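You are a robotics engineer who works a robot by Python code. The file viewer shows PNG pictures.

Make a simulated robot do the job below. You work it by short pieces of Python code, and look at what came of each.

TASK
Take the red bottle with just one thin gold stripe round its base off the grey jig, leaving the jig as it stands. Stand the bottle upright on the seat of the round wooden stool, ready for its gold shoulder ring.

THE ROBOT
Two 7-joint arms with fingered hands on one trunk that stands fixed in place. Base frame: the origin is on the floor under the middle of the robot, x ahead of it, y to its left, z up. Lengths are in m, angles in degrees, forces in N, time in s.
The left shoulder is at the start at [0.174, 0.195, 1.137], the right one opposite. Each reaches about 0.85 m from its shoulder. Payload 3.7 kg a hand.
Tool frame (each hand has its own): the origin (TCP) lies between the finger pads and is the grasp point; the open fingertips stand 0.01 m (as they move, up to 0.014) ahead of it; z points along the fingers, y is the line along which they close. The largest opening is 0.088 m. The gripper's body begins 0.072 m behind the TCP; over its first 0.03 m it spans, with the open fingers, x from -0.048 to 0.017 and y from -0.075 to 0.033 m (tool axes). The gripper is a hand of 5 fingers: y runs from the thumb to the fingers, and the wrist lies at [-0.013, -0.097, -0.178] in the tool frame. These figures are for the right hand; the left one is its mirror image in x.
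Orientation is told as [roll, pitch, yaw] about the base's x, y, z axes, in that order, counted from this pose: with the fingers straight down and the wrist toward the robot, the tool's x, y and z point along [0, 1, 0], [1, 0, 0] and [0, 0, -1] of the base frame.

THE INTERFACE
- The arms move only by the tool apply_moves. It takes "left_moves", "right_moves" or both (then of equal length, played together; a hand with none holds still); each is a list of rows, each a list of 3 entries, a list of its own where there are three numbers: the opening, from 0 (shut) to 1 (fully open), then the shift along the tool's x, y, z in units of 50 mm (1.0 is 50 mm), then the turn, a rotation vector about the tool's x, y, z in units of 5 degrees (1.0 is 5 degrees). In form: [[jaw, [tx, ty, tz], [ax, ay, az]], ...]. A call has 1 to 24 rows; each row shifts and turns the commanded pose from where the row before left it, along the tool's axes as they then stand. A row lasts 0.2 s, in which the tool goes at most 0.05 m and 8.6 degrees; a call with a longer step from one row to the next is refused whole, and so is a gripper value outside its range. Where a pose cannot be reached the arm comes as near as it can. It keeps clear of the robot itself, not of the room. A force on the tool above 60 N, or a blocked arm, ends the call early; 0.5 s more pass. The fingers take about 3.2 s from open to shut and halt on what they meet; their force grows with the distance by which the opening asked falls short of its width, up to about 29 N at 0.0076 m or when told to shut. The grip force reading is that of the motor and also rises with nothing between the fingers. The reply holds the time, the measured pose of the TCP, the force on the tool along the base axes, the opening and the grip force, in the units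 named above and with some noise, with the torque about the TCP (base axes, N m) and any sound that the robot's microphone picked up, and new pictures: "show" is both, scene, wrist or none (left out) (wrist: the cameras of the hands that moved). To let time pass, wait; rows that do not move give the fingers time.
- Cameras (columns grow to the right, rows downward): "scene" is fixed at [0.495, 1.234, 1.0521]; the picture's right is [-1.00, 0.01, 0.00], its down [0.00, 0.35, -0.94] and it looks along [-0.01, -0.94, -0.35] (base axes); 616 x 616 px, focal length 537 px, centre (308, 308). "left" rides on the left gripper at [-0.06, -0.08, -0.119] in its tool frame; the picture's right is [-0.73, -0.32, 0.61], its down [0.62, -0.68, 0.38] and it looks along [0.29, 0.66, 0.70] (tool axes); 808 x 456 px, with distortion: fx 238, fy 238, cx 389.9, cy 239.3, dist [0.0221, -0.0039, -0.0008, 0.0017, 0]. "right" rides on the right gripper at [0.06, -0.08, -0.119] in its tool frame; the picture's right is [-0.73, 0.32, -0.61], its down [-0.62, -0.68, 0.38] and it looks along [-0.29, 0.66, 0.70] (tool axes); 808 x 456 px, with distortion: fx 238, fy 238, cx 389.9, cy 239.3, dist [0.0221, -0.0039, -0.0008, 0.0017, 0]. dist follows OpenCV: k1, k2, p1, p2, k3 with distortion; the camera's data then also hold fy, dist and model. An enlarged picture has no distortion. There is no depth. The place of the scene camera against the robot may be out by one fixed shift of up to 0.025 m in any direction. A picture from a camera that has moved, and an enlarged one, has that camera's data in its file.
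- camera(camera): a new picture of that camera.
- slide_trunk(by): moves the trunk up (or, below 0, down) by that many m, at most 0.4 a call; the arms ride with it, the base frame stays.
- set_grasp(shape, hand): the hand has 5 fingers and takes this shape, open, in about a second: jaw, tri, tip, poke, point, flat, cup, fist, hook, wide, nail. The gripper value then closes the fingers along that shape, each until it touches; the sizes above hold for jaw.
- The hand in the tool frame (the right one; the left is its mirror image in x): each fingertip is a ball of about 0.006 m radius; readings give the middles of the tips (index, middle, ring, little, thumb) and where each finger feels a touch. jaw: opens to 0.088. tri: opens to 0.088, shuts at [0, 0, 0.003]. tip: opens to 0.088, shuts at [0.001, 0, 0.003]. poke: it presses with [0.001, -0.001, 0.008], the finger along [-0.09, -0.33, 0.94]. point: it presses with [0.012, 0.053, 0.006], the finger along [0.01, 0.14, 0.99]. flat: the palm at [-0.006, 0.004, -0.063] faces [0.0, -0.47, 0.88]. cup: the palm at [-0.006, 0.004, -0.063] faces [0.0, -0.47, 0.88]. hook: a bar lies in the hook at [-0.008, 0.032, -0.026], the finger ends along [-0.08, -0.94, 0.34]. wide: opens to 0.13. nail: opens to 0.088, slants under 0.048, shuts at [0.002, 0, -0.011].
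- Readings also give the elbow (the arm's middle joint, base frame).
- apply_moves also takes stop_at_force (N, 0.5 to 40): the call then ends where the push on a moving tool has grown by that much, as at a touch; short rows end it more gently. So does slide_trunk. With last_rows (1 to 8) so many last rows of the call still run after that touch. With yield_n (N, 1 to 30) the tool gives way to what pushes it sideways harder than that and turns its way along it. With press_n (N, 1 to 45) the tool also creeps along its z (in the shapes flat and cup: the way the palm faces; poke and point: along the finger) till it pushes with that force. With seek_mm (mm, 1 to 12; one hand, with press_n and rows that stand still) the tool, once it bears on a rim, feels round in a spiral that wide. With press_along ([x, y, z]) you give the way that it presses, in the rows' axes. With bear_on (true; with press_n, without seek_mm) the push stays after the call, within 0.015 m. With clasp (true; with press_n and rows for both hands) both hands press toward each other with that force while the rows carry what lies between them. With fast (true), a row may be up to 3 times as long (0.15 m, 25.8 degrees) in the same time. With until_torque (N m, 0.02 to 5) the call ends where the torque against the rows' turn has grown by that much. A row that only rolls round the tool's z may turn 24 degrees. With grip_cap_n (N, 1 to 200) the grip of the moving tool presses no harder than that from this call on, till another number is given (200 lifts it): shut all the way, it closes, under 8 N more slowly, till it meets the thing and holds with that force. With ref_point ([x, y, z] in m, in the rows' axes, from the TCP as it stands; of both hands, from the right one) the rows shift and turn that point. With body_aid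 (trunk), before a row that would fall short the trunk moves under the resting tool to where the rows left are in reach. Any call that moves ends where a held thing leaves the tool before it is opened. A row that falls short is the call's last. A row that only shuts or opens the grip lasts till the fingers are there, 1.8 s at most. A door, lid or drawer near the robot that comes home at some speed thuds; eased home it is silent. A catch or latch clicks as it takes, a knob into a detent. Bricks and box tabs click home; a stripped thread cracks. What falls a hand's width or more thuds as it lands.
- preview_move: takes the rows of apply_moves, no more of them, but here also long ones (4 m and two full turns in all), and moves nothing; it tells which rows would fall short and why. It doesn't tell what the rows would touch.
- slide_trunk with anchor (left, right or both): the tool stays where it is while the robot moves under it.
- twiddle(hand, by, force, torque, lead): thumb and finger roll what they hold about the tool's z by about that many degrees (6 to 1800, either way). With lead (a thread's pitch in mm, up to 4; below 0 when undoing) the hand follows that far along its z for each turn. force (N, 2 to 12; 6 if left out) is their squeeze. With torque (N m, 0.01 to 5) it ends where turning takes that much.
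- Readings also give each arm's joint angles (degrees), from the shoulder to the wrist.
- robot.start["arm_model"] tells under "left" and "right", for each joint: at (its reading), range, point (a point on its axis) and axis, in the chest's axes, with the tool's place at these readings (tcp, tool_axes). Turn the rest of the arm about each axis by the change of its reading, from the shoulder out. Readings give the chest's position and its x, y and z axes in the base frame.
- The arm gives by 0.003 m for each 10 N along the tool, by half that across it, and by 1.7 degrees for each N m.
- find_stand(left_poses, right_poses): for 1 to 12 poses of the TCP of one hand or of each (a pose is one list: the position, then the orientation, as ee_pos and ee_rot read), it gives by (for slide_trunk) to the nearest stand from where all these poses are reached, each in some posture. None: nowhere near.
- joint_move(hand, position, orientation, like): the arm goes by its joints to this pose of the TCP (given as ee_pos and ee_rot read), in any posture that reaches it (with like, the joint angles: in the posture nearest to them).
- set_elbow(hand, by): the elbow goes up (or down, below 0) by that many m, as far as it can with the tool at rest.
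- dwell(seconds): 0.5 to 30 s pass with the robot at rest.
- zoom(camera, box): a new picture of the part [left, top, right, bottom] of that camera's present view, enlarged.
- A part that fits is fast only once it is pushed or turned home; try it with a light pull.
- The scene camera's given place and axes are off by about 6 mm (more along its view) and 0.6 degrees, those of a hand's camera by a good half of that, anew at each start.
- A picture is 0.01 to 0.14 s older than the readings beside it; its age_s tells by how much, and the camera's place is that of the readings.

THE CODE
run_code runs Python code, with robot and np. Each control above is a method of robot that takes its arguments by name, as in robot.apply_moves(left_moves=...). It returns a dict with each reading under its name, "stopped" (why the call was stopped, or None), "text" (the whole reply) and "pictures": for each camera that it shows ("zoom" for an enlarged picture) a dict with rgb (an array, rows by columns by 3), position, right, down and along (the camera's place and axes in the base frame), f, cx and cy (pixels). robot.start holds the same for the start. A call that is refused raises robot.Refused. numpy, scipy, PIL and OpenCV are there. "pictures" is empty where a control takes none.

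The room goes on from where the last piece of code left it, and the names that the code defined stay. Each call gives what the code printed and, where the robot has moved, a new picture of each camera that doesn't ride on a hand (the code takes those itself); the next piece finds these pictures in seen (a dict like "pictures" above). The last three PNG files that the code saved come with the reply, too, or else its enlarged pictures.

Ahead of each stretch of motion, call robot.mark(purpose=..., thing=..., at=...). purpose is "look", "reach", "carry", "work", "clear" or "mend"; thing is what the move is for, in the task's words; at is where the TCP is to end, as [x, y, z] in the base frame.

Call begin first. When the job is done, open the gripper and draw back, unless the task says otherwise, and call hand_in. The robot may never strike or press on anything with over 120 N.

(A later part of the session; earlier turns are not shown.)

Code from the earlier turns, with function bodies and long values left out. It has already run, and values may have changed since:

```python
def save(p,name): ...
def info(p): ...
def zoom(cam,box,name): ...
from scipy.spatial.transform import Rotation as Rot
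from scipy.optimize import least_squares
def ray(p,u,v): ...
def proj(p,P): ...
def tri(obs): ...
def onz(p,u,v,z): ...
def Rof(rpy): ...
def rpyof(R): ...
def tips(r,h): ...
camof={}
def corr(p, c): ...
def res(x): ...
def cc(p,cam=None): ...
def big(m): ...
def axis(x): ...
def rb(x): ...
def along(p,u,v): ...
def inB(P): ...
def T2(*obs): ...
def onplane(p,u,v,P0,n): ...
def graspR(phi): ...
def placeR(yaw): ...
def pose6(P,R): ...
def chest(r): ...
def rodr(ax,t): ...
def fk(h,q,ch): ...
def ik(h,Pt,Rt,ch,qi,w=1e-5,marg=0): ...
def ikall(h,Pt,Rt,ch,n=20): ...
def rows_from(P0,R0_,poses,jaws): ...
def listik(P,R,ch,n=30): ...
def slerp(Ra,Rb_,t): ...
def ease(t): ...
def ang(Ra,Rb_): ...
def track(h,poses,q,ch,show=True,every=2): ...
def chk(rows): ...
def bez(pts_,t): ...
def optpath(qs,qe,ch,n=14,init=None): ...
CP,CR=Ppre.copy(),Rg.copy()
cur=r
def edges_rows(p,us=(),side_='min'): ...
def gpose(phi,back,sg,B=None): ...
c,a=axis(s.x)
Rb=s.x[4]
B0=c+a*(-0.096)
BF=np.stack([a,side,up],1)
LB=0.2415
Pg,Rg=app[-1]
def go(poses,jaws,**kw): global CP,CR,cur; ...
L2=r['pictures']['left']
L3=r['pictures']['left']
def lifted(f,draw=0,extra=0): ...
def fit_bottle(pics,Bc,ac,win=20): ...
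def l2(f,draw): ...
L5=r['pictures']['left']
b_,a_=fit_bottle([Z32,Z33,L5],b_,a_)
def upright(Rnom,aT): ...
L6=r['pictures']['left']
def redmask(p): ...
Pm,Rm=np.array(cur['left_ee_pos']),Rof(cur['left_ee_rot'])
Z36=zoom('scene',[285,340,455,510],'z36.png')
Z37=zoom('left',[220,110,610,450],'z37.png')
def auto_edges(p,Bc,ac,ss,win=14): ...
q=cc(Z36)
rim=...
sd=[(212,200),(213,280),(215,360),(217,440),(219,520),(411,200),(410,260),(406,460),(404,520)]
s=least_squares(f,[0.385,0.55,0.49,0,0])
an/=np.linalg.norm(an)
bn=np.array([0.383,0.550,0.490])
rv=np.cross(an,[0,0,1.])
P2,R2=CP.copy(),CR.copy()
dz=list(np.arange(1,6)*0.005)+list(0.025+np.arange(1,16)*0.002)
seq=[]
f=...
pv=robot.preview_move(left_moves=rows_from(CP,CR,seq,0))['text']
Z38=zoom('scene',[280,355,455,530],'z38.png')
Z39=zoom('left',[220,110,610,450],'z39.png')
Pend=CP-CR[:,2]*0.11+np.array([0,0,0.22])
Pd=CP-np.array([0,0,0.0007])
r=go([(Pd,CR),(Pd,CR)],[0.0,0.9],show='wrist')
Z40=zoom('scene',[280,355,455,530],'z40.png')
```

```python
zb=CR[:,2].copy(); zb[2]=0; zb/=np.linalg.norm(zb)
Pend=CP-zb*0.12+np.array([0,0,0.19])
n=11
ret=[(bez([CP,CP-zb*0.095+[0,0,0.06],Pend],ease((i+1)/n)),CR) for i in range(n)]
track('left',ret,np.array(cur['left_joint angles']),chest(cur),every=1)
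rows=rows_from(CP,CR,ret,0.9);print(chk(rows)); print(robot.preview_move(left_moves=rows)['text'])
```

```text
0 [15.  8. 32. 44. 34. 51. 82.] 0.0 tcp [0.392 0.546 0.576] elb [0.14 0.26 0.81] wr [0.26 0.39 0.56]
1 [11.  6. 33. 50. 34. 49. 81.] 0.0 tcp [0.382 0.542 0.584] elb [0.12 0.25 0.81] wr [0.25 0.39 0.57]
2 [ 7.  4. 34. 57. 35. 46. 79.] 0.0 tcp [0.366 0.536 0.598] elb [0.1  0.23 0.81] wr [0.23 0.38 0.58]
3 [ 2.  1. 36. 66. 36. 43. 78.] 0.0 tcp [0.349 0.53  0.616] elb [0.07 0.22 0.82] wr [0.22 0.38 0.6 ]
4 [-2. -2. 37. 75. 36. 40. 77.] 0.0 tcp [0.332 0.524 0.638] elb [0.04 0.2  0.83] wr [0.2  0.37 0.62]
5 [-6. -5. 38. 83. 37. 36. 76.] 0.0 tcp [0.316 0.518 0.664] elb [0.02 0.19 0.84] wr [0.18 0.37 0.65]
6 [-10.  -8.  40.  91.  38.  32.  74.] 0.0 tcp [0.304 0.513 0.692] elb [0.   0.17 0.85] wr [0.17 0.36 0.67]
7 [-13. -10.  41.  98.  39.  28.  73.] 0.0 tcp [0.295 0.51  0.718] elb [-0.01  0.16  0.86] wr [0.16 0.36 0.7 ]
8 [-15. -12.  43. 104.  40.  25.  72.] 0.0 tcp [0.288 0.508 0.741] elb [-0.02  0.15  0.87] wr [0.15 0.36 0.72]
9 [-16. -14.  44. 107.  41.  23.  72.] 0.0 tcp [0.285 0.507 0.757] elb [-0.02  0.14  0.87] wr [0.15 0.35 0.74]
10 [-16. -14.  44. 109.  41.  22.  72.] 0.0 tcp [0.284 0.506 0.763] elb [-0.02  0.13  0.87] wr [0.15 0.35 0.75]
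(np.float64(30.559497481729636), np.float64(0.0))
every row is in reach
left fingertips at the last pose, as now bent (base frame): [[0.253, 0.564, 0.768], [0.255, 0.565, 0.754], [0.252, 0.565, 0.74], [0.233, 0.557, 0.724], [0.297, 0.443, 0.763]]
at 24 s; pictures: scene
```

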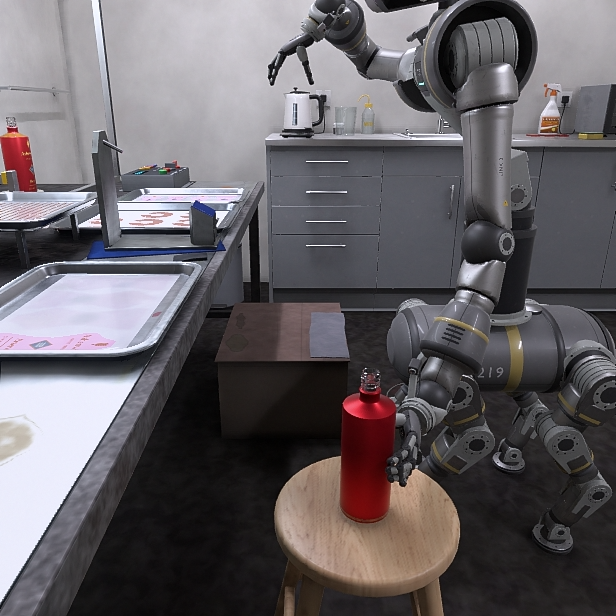

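```python
Bc=CP-zb*0.008
def retpath(dy,back,upz,n=11):
    out=[]
    for i in range(n):
        t=ease((i+1)/n); p=bez([CP,CP-zb*back*0.8+[0,0,upz*0.3],CP-zb*back+[0,0,upz]],t); dR=Rot.from_euler('z',dy*t,degrees=True).as_matrix()
        out.append((Bc+dR@(p-Bc),dR@CR))
    return out
for dy in (-20,-30):
    ret=retpath(dy,0.13,0.16); print(dy)
    track('left',ret,np.array(cur['left_joint angles']),chest(cur),every=2)
    rows=rows_from(CP,CR,ret,0.9);print(chk(rows)); print(robot.preview_move(left_moves=rows)['text'])
```

```text
-20
0 [15.  9. 32. 43. 33. 52. 82.] 0.0 tcp [0.392 0.546 0.576] elb [0.14 0.26 0.81] wr [0.26 0.39 0.56]
2 [ 6.  7. 32. 55. 33. 48. 84.] 0.0 tcp [0.363 0.537 0.593] elb [0.09 0.25 0.82] wr [0.22 0.39 0.58]
4 [-5.  6. 31. 67. 33. 44. 87.] 0.0 tcp [0.323 0.531 0.627] elb [0.03 0.25 0.84] wr [0.17 0.4  0.61]
6 [-16.   8.  31.  79.  33.  42.  92.] 0.0 tcp [0.29  0.534 0.672] elb [-0.02  0.26  0.87] wr [0.12 0.42 0.65]
8 [-25.  11.  32.  86.  34.  40.  96.] 0.0 tcp [0.272 0.541 0.714] elb [-0.06  0.27  0.91] wr [0.1  0.44 0.7 ]
10 [-28.  12.  33.  89.  34.  39.  98.] 0.0 tcp [0.267 0.544 0.733] elb [-0.07  0.28  0.92] wr [0.09 0.45 0.72]
(np.float64(28.263497996642883), np.float64(2.7197595792637124))
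every row is in reach
left fingertips at the last pose, as now bent (base frame): [[0.257, 0.609, 0.738], [0.26, 0.609, 0.724], [0.256, 0.61, 0.71], [0.236, 0.609, 0.694], [0.258, 0.48, 0.733]]
-30
0 [14.  9. 32. 43. 33. 52. 83.] 0.0 tcp [0.392 0.546 0.576] elb [0.14 0.26 0.81] wr [0.26 0.4  0.56]
2 [ 5.  8. 30. 54. 33. 48. 85.] 0.0 tcp [0.363 0.538 0.593] elb [0.09 0.26 0.82] wr [0.22 0.4  0.58]
4 [-7. 10. 28. 65. 32. 46. 92.] 0.0 tcp [0.322 0.536 0.627] elb [0.03 0.27 0.84] wr [0.16 0.42 0.61]
6 [-18.  15.  27.  73.  31.  46.  99.] 0.0 tcp [0.29  0.546 0.672] elb [-0.02  0.3   0.88] wr [0.11 0.45 0.65]
8 [-26.  20.  28.  78.  31.  47. 106.] 0.0 tcp [0.273 0.559 0.714] elb [-0.05  0.32  0.92] wr [0.08 0.49 0.7 ]
10 [-30.  23.  29.  80.  31.  47. 108.] 0.0 tcp [0.269 0.566 0.733] elb [-0.06  0.34  0.94] wr [0.08 0.5  0.72]
(np.float64(28.546871283833454), np.float64(4.079639368895568))
every row is in reach
left fingertips at the last pose, as now bent (base frame): [[0.27, 0.63, 0.738], [0.273, 0.63, 0.724], [0.27, 0.631, 0.71], [0.249, 0.634, 0.694], [0.248, 0.503, 0.733]]
at 24 s; pictures: scene
```

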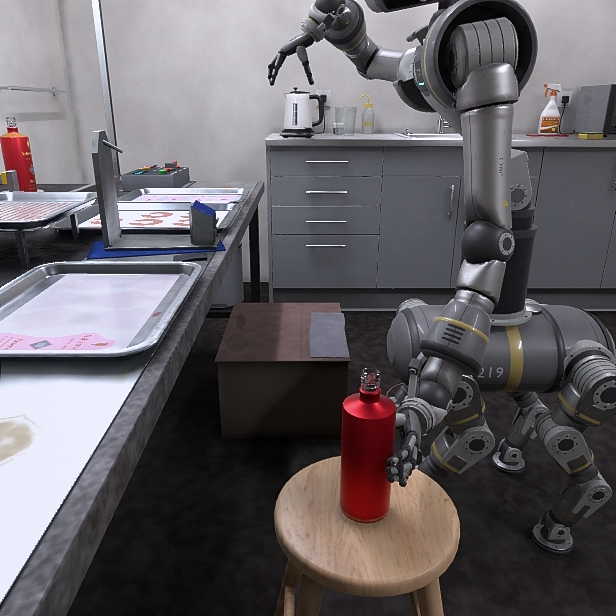

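```python
ret=retpath(-22,0.14,0.19,n=10)
rows=rows_from(CP,CR,ret,0.9); pv=robot.preview_move(left_moves=rows)['text']; assert pv.startswith('every row'),pv
robot.mark(purpose='clear',thing='red bottle standing on the stool: draw back',at=[float(v) for v in ret[-1][0]])
r=go(ret,list(np.minimum(1,np.linspace(0.93,1.2,10))),show='wrist')
save(r['pictures']['left'],'l9.png')
Z41=zoom('scene',[240,350,500,610],'z41.png')
Z42=zoom('right',[70,0,330,200],'z42.png')
```

```text
time_s: 26.6
left_ee_pos: [0.2542, 0.5496, 0.7629]
left_ee_rot: [-92.1, -0.1, 88.1]
left_wrist_force: [0.2, -0.1, -0.6]
left_wrist_torque: [-0.02, 0.01, 0.0]
left_gripper_width: 0.13
left_grip_force: 0.1
left_shape: wide
left_fingertips: [[-0.0048, 0.0699, -0.0124], [0.0084, 0.0707, -0.0108], [0.024, 0.0725, -0.0142], [0.0373, 0.0661, -0.0326], [0.0007, -0.0707, -0.0129]]
left_joint angles: [-33.4, 13.2, 34.0, 93.5, 35.8, 39.4, 99.5]
left_elbow: [-0.0867, 0.2898, 0.9476]
left joints allow a turn about the tool's z of: [110.0, -70.0]
trunk travel left (down, up): [-0.16, 0.256]
chest position: [0.1558, 0.0003, 1.1442]
chest axes: [[0.9074, 0.0, -0.4202], [0.0, 1.0, -0.0001], [0.4202, 0.0001, 0.9074]]
stopped None cmd [0.2572 0.549  0.7634] [-91.8   0.3  88. ]
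at 27 s; pictures: scene, l9.png, z41.png, z42.png
```

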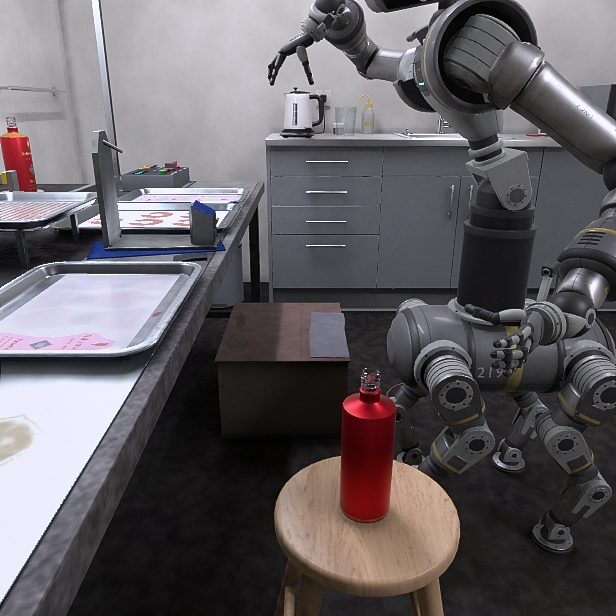

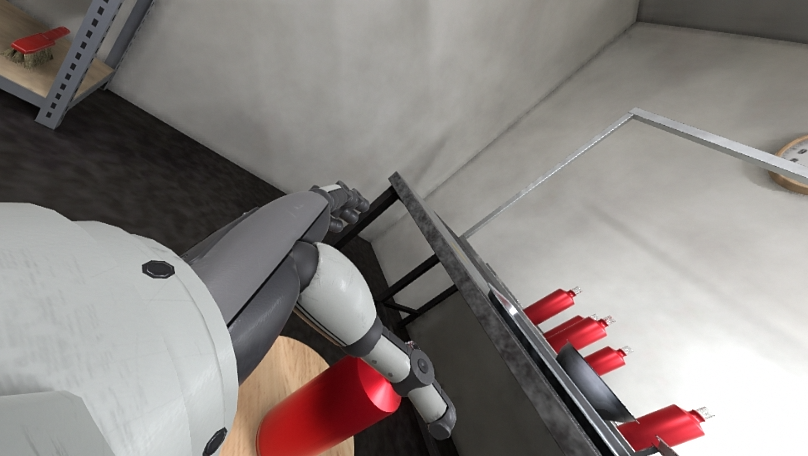

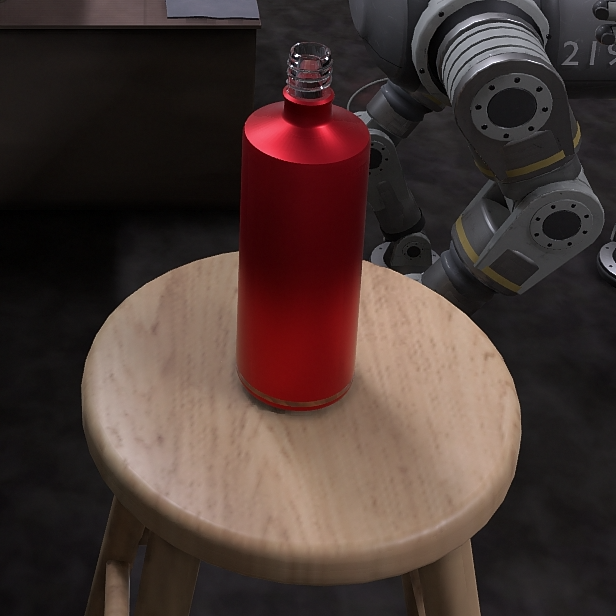

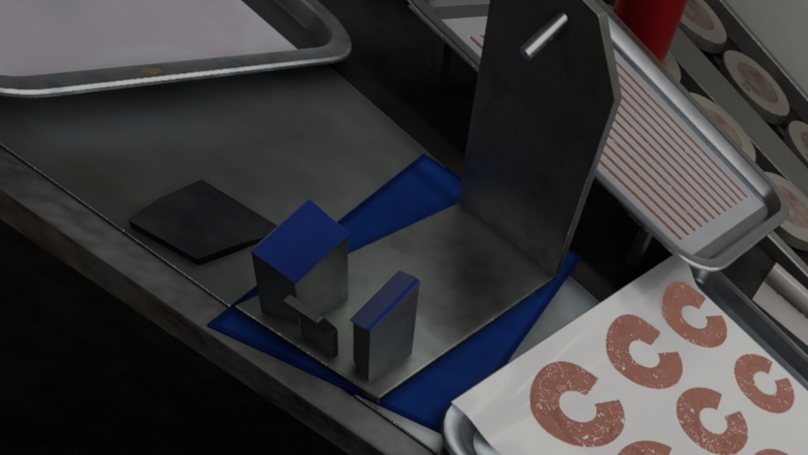

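Request:
hand_in()

```text
Handed in.
```

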